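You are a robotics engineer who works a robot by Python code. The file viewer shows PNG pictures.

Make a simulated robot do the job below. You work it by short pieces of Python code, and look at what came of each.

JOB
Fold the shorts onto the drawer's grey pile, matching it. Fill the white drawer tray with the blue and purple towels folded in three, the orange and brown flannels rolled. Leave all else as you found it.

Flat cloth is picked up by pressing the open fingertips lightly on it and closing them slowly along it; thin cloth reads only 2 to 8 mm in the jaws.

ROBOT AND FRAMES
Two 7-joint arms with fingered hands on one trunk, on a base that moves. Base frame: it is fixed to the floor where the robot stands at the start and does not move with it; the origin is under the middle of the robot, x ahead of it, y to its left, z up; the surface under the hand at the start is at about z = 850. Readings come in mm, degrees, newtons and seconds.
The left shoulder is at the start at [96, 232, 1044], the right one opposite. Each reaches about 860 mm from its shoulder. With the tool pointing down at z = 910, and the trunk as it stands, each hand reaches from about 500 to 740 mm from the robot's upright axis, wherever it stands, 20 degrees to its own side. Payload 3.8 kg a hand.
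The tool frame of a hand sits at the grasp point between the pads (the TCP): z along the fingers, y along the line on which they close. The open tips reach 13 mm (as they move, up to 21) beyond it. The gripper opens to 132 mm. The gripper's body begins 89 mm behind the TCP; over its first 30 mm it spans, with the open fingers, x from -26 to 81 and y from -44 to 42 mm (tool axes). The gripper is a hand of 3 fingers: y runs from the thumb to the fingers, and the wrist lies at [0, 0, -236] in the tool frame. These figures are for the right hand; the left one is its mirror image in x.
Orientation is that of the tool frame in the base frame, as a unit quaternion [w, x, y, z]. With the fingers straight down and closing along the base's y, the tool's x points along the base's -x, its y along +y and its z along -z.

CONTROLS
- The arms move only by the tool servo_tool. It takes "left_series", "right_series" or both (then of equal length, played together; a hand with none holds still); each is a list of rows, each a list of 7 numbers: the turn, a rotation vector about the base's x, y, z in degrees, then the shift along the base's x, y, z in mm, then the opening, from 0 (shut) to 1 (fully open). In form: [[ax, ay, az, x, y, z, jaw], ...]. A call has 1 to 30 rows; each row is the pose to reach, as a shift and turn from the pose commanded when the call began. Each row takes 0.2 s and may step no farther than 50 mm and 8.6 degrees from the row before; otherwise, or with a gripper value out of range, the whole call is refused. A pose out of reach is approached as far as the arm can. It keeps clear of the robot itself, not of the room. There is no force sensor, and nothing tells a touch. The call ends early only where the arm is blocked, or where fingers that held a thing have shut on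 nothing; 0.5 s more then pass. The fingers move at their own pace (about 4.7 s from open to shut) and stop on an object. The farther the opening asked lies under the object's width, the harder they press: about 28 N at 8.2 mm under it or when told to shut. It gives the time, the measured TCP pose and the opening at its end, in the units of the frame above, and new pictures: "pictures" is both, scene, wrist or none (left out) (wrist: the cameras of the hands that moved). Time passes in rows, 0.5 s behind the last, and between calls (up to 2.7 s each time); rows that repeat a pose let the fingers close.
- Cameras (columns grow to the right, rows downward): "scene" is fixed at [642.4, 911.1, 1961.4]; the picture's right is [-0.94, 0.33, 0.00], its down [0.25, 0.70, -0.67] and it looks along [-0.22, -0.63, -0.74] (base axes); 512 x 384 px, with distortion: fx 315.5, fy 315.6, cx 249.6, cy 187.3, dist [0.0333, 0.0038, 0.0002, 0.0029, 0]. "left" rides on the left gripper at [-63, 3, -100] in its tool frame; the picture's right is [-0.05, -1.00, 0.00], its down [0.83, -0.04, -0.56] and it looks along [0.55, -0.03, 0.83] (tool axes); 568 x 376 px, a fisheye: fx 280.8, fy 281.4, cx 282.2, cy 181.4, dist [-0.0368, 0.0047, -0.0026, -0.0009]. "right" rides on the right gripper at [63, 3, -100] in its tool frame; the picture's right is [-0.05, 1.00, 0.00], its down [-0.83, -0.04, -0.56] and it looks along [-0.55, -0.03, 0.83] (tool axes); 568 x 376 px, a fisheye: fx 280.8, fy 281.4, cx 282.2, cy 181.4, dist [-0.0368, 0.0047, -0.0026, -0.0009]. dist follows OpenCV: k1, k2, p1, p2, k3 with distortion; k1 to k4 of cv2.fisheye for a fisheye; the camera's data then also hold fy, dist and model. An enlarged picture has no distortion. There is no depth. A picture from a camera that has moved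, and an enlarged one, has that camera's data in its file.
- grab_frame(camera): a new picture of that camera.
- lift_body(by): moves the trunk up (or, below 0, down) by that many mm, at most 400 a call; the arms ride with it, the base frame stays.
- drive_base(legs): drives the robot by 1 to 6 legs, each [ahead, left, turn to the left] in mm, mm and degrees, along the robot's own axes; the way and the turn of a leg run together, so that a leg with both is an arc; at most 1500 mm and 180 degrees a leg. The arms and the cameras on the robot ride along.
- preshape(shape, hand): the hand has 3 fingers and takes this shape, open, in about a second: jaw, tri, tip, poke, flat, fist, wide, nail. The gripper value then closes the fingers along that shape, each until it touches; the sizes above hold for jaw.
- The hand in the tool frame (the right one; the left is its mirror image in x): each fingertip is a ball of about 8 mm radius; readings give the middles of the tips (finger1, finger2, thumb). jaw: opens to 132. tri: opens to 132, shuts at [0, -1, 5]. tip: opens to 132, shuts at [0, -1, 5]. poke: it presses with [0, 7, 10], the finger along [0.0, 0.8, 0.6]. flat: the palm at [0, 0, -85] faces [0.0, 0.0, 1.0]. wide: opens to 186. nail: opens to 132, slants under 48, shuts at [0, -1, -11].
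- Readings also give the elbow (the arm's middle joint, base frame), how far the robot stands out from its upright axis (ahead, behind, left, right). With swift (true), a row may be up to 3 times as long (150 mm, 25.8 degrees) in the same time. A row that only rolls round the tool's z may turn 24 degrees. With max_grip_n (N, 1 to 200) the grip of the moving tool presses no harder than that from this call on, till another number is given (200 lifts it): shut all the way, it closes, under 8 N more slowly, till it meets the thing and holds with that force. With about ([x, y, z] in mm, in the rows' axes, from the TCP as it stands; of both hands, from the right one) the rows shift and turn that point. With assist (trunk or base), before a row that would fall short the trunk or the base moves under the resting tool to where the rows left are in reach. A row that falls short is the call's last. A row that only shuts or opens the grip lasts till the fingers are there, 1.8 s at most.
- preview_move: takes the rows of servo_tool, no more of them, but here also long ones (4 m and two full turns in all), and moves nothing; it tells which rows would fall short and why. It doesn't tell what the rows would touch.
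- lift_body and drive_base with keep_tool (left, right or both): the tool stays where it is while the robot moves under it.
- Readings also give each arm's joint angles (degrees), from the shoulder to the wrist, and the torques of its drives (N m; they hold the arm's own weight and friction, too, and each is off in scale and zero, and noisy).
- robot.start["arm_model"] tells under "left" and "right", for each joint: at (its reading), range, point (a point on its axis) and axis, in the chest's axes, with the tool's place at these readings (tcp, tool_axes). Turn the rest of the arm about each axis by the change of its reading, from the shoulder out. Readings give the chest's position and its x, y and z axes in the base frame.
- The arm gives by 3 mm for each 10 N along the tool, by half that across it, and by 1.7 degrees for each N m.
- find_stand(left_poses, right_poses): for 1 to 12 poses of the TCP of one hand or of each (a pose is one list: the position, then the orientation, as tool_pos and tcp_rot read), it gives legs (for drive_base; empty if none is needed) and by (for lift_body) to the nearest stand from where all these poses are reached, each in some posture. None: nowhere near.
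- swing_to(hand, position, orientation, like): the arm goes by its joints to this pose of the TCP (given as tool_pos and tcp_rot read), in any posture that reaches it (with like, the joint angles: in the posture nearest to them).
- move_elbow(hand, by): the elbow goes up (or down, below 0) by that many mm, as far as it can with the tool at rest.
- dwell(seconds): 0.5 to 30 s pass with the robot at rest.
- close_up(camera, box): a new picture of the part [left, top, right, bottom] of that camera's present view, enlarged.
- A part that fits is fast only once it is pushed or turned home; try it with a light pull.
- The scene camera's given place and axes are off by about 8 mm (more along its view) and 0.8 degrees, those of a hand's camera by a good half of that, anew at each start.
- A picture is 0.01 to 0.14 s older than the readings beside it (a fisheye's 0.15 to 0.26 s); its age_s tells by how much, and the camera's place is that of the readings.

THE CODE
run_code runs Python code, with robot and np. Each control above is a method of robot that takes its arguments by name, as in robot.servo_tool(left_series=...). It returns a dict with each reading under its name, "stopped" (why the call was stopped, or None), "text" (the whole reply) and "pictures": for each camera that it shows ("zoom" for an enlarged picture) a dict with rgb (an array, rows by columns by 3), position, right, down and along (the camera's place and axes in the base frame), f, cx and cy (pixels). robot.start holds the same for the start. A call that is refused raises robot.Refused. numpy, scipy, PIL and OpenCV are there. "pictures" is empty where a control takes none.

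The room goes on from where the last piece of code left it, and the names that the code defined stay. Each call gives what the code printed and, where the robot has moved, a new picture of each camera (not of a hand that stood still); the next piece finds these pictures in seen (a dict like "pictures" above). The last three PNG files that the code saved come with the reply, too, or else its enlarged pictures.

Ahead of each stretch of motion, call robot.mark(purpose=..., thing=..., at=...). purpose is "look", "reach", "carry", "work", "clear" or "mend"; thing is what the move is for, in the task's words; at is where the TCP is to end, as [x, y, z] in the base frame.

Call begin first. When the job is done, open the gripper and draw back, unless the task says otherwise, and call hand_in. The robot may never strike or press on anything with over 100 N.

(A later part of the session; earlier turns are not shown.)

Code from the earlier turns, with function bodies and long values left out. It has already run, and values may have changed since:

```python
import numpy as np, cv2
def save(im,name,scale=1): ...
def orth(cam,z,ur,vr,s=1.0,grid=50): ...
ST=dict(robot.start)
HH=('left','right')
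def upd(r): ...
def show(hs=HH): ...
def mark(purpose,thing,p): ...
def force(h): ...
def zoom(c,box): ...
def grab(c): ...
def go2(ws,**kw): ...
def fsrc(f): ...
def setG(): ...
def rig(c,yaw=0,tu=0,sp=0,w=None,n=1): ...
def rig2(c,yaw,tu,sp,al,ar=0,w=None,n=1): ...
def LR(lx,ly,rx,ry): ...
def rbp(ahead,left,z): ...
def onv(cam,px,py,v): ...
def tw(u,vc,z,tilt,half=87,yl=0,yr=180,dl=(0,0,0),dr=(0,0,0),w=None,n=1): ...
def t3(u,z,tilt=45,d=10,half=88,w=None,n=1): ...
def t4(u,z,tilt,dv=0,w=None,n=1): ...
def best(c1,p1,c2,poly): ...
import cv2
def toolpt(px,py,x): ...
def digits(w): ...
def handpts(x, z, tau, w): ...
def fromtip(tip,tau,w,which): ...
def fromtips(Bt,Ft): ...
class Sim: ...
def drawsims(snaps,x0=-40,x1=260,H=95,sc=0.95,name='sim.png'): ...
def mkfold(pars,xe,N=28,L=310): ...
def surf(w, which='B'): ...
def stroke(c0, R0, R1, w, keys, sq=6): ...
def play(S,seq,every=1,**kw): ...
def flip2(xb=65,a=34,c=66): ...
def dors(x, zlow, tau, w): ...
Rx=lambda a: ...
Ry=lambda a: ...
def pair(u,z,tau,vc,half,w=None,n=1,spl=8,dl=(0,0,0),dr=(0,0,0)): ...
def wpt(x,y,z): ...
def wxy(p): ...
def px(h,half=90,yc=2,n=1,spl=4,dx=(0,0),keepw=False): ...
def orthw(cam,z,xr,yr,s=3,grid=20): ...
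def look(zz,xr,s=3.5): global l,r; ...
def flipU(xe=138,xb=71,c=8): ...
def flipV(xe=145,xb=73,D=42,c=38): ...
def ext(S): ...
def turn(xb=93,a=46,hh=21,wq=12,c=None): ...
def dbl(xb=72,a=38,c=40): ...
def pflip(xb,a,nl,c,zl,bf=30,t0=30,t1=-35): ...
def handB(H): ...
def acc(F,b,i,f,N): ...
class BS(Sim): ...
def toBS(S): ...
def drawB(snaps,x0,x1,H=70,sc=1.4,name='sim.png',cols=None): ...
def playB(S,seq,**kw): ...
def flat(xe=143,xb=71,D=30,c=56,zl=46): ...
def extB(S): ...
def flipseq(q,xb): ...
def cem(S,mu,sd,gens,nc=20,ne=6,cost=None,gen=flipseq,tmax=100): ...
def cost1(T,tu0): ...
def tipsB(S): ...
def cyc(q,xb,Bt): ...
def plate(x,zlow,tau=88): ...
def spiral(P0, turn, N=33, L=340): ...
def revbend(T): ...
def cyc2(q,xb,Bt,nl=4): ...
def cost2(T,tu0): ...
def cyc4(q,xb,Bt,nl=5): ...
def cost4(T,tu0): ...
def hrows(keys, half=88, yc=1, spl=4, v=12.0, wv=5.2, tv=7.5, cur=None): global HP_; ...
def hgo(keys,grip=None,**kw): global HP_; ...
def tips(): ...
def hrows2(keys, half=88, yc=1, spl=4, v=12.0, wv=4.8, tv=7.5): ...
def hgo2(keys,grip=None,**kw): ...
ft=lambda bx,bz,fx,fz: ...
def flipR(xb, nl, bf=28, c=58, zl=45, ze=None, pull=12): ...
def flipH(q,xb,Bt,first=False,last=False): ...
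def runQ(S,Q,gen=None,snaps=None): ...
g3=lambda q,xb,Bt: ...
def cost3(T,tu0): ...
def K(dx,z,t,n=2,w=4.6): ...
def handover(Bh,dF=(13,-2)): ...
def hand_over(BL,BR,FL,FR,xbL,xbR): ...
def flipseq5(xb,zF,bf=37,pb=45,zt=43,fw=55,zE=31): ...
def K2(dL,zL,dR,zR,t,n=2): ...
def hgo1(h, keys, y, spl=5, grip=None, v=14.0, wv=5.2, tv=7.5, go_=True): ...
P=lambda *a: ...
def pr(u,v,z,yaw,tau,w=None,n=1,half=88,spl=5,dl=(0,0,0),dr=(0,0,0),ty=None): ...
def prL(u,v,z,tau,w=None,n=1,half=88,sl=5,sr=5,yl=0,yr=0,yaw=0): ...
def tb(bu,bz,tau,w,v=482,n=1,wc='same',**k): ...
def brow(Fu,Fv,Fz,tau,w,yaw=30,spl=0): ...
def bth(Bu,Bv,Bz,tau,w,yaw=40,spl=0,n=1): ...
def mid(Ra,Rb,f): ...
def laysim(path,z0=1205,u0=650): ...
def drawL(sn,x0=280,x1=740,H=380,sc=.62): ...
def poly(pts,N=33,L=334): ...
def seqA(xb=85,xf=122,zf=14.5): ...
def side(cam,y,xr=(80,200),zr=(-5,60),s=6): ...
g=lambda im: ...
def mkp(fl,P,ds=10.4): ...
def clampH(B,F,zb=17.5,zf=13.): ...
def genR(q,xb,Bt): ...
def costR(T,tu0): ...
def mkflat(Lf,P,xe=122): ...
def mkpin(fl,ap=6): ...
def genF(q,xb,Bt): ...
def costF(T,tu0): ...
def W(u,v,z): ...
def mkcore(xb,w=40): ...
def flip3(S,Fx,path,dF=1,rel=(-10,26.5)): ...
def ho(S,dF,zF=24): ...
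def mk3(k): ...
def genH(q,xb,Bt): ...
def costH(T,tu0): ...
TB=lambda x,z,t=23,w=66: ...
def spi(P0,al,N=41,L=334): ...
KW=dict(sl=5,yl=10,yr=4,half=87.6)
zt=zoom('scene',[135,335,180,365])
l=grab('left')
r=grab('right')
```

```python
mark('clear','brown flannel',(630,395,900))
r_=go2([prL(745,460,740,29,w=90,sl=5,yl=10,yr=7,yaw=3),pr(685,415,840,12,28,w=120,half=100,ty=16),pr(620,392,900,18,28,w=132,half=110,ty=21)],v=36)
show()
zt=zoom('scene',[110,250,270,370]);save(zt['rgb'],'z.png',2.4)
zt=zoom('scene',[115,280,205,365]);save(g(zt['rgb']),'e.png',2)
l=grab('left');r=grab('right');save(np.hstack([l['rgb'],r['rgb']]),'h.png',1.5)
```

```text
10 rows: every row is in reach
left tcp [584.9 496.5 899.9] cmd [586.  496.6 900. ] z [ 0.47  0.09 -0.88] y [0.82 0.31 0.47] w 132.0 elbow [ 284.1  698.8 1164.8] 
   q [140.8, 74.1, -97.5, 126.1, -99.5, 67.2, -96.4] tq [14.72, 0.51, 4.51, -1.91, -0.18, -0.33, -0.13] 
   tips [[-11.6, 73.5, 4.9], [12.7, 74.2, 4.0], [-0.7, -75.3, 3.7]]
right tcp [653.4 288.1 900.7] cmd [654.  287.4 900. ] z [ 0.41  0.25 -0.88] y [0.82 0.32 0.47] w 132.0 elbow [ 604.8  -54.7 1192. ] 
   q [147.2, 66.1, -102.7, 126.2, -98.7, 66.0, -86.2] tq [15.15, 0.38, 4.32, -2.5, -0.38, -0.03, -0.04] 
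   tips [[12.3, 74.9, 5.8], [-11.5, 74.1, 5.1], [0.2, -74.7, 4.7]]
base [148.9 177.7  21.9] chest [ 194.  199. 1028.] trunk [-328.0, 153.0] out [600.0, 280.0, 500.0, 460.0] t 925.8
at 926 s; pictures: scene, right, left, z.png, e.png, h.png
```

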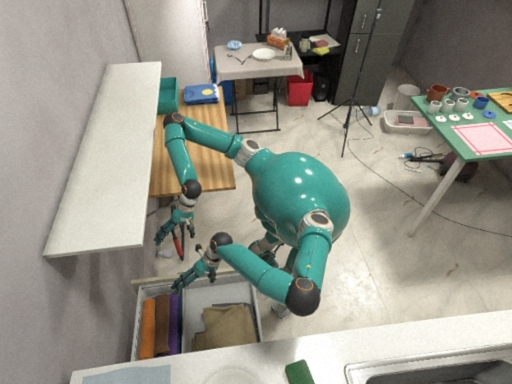

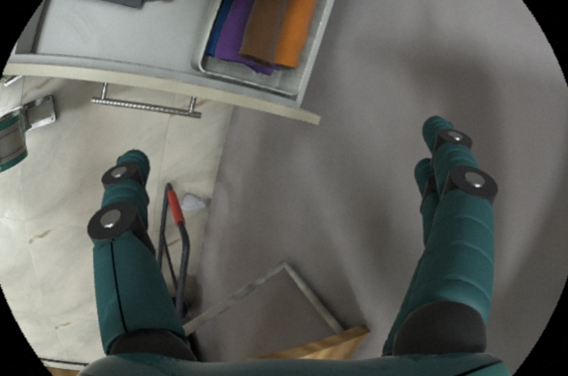

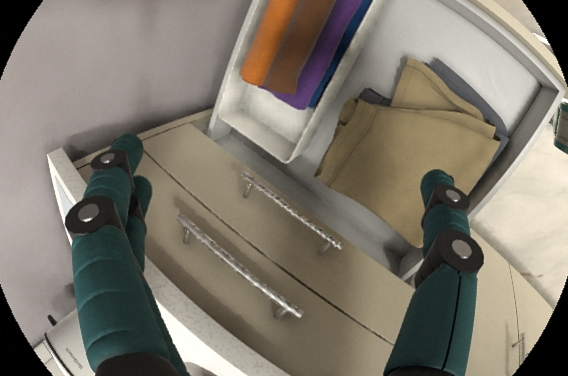

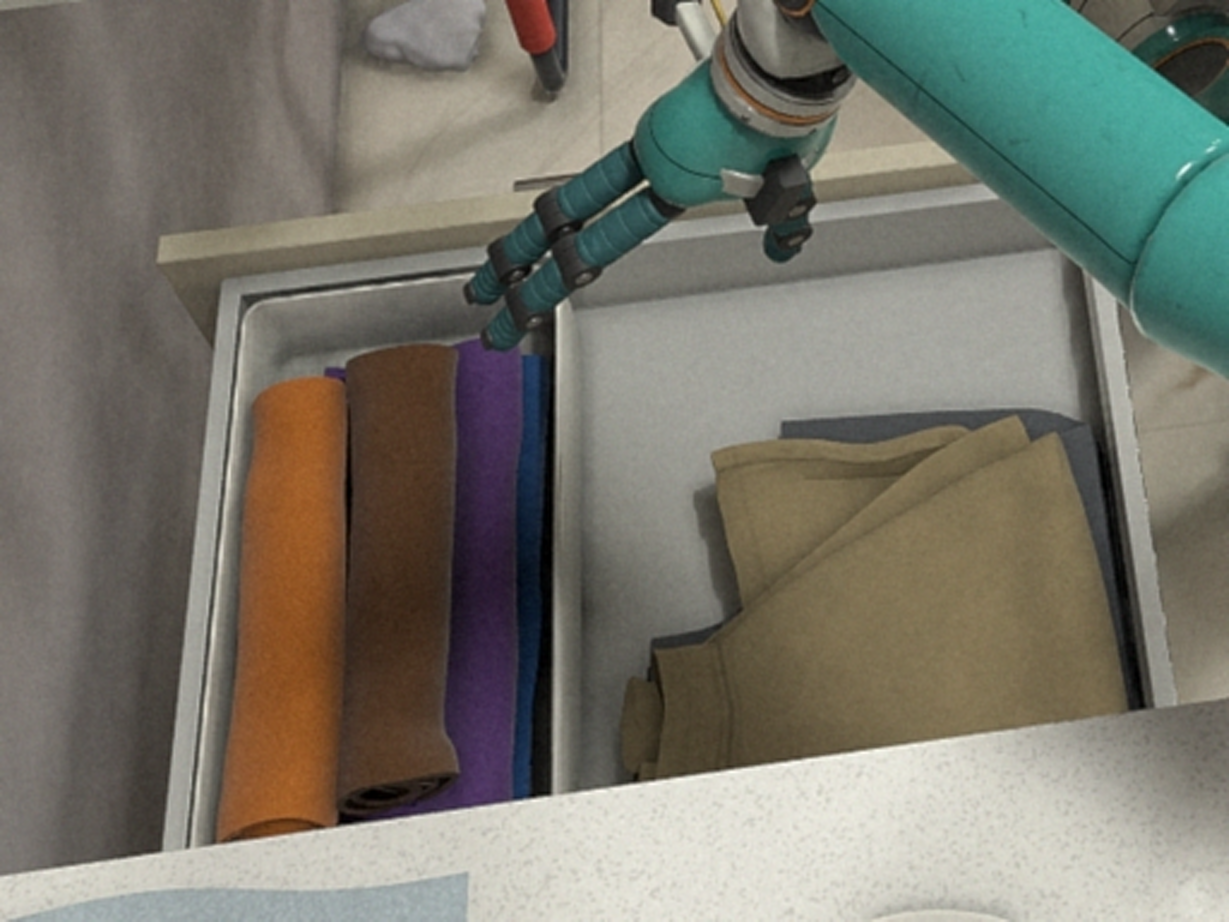

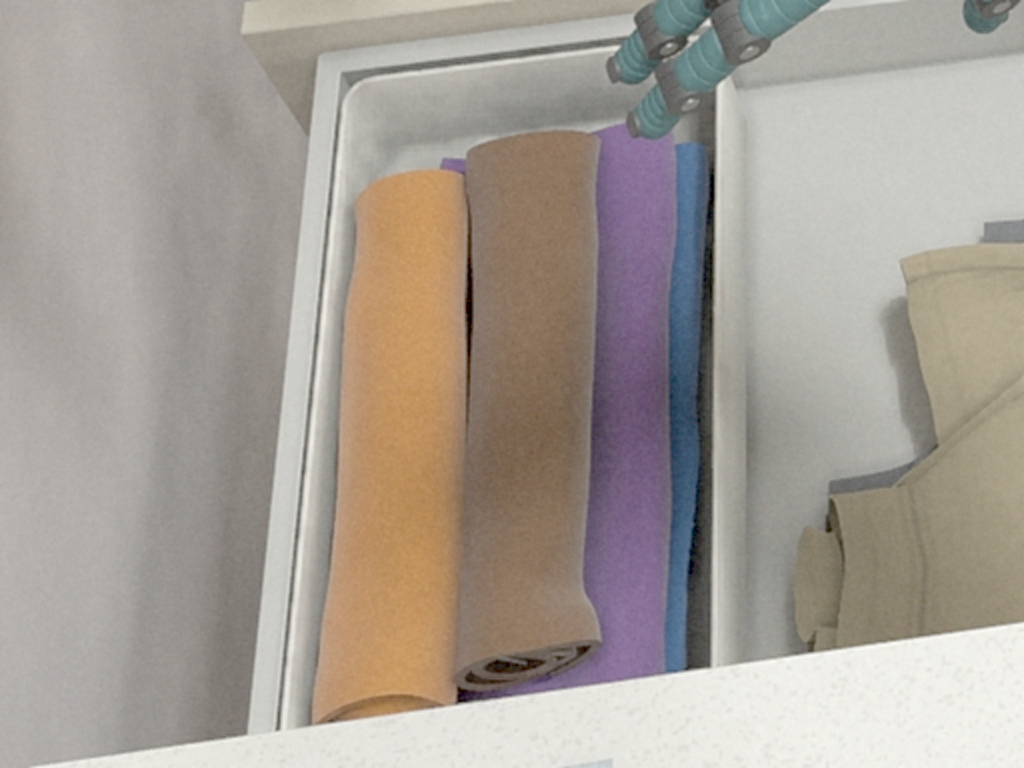

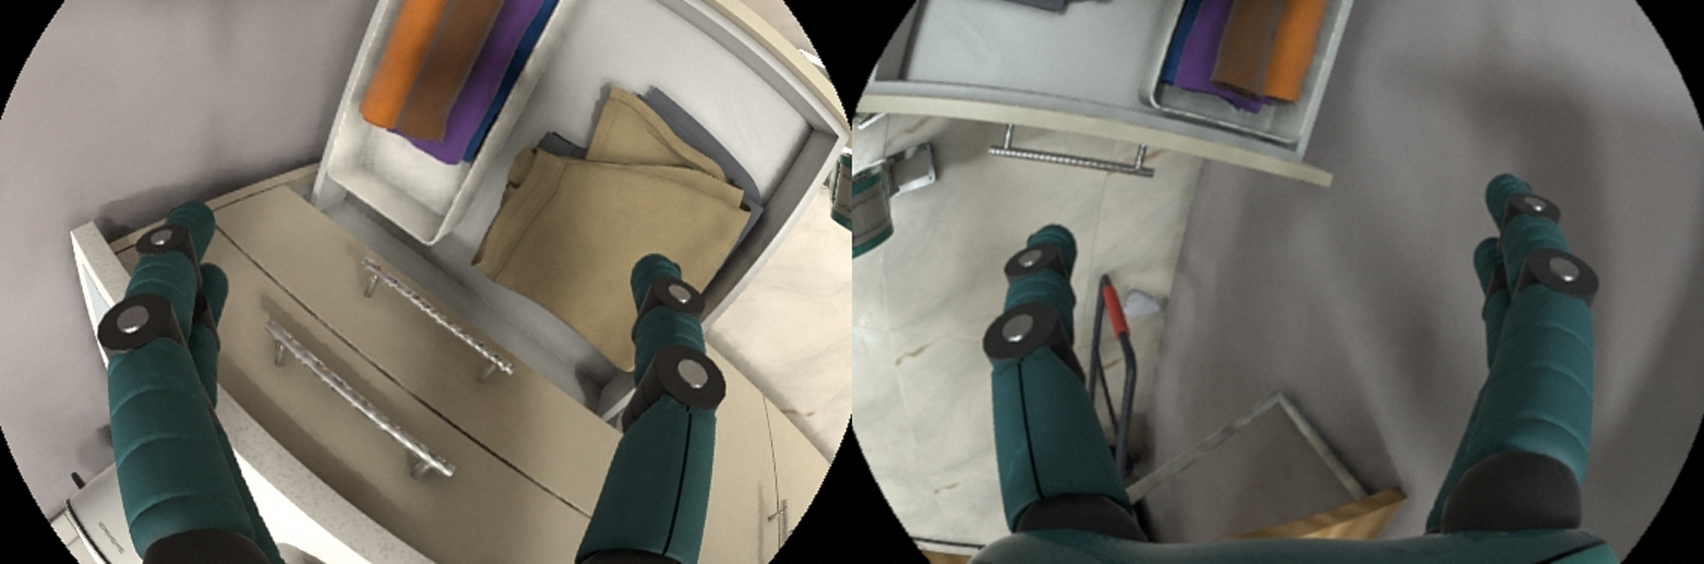

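```python
a0=zoom('scene',[115,280,205,365])['rgb'].astype(float)
upd(robot.dwell(seconds=4))
a1=zoom('scene',[115,280,205,365])['rgb'].astype(float)
d=cv2.GaussianBlur(np.abs(cv2.GaussianBlur(a0,(0,0),2)-cv2.GaussianBlur(a1,(0,0),2)).sum(2),(0,0),2);print('max change',d.max().round(1),np.median(d).round(1))
s0=np.array(robot.start['pictures']['scene']['rgb']);s1=np.array(grab('scene')['rgb'])
save(np.hstack([s0,s1]),'a.png',1.7)
save(np.clip(np.abs(cv2.GaussianBlur(s0.astype(float),(0,0),1)-cv2.GaussianBlur(s1.astype(float),(0,0),1))*3,0,255).astype(np.uint8),'b.png',2)
save(g(a1.astype(np.uint8)),'c.png',1.4)
```

```text
max change 71.9 2.0
at 930 s; pictures: scene, a.png, b.png, c.png
```

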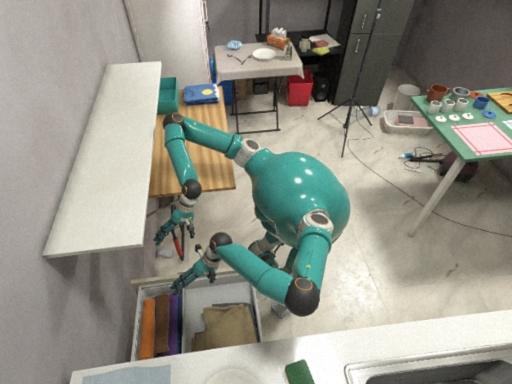

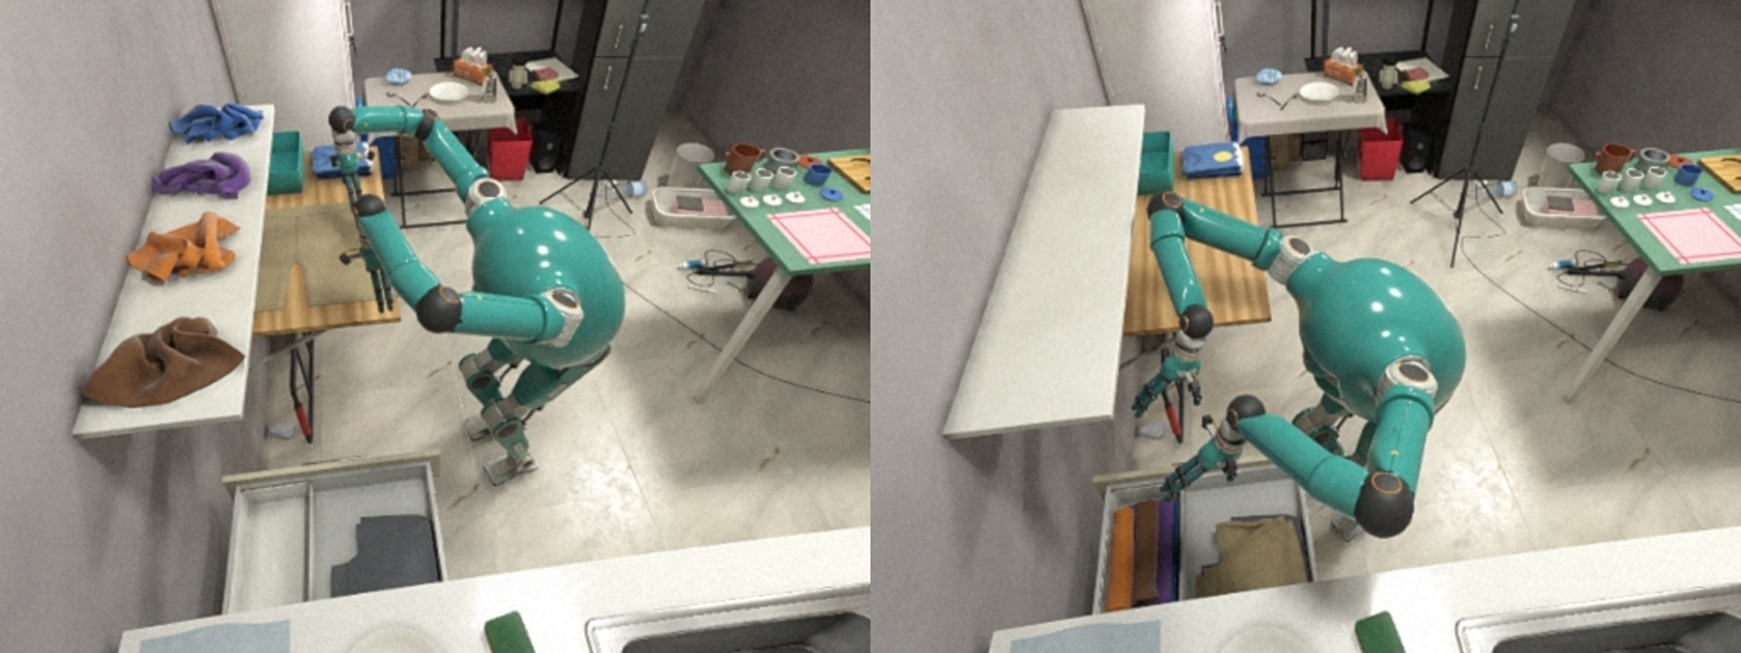

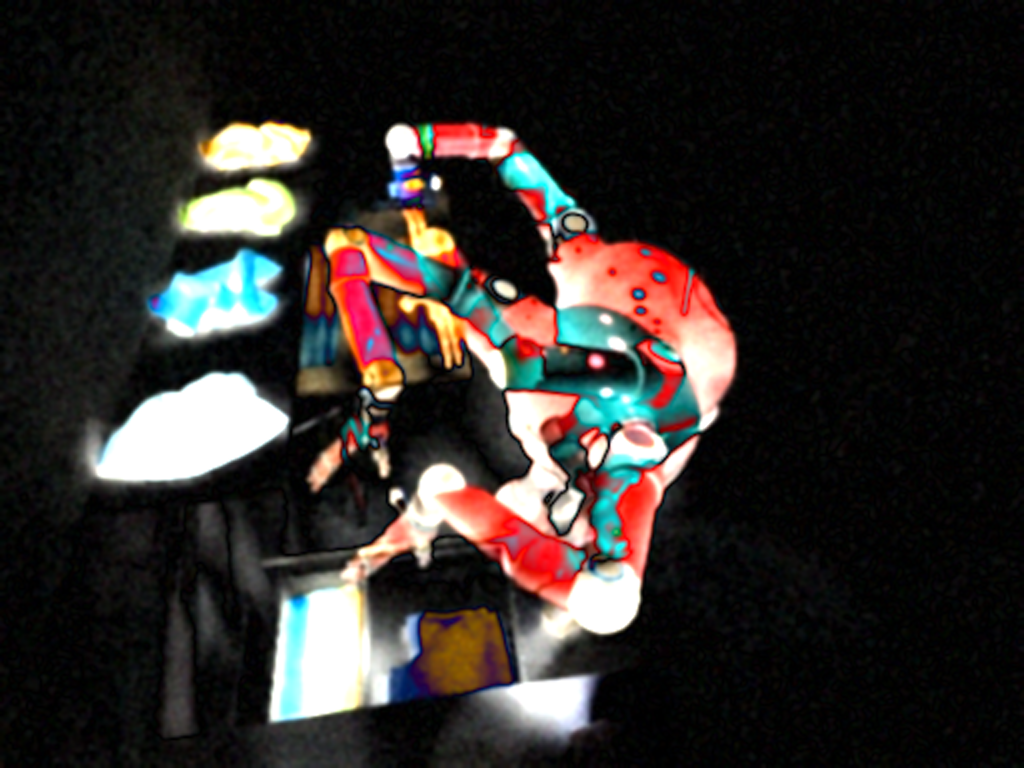

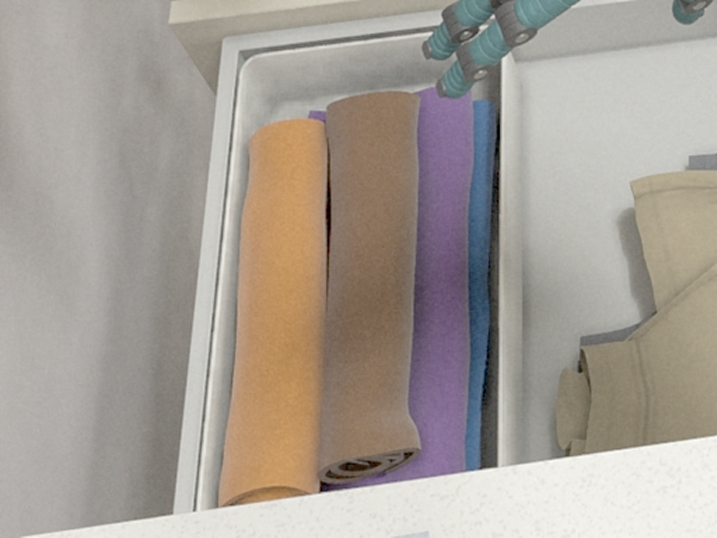

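```python
print(np.unravel_index(d.argmax(),d.shape),d.shape,'max on cloth',d[95:370,150:380].max().round(1))
save(np.hstack([g(a1.astype(np.uint8)),np.repeat(np.clip(d*5,0,255).astype(np.uint8)[...,None],3,2)]),'a.png',1.4)
```

```text
(np.int64(12), np.int64(316)) (384, 512) max on cloth 10.1
at 930 s; pictures: a.png
```

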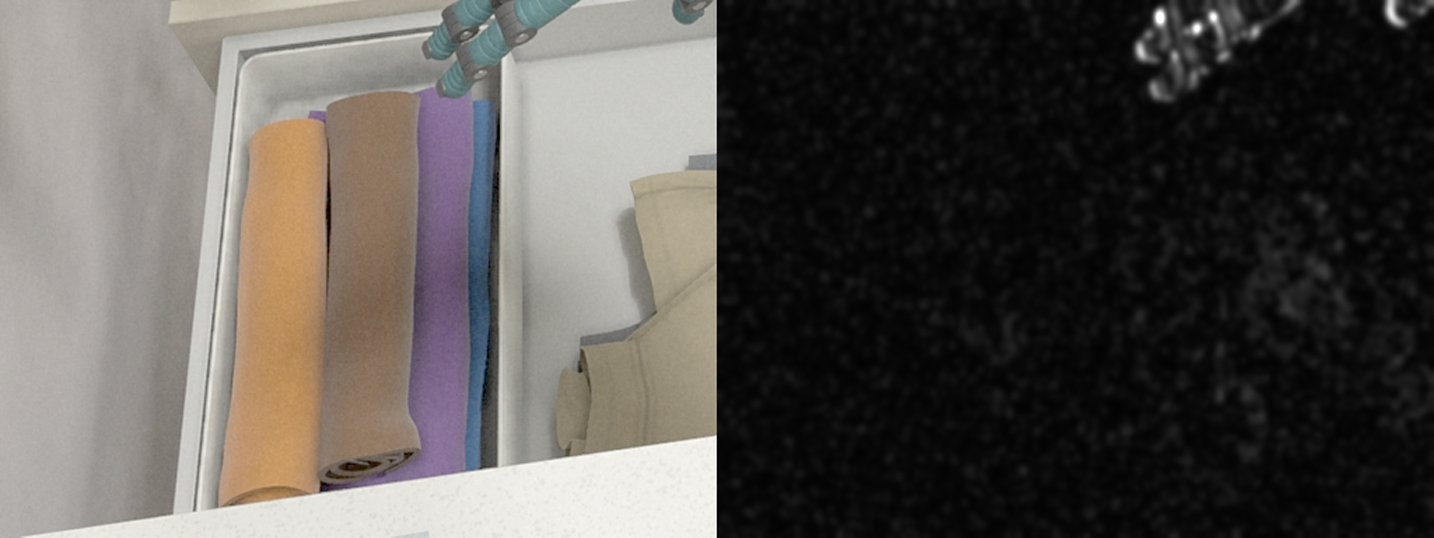

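Request:
hand_in()

```text
Handed in.
```

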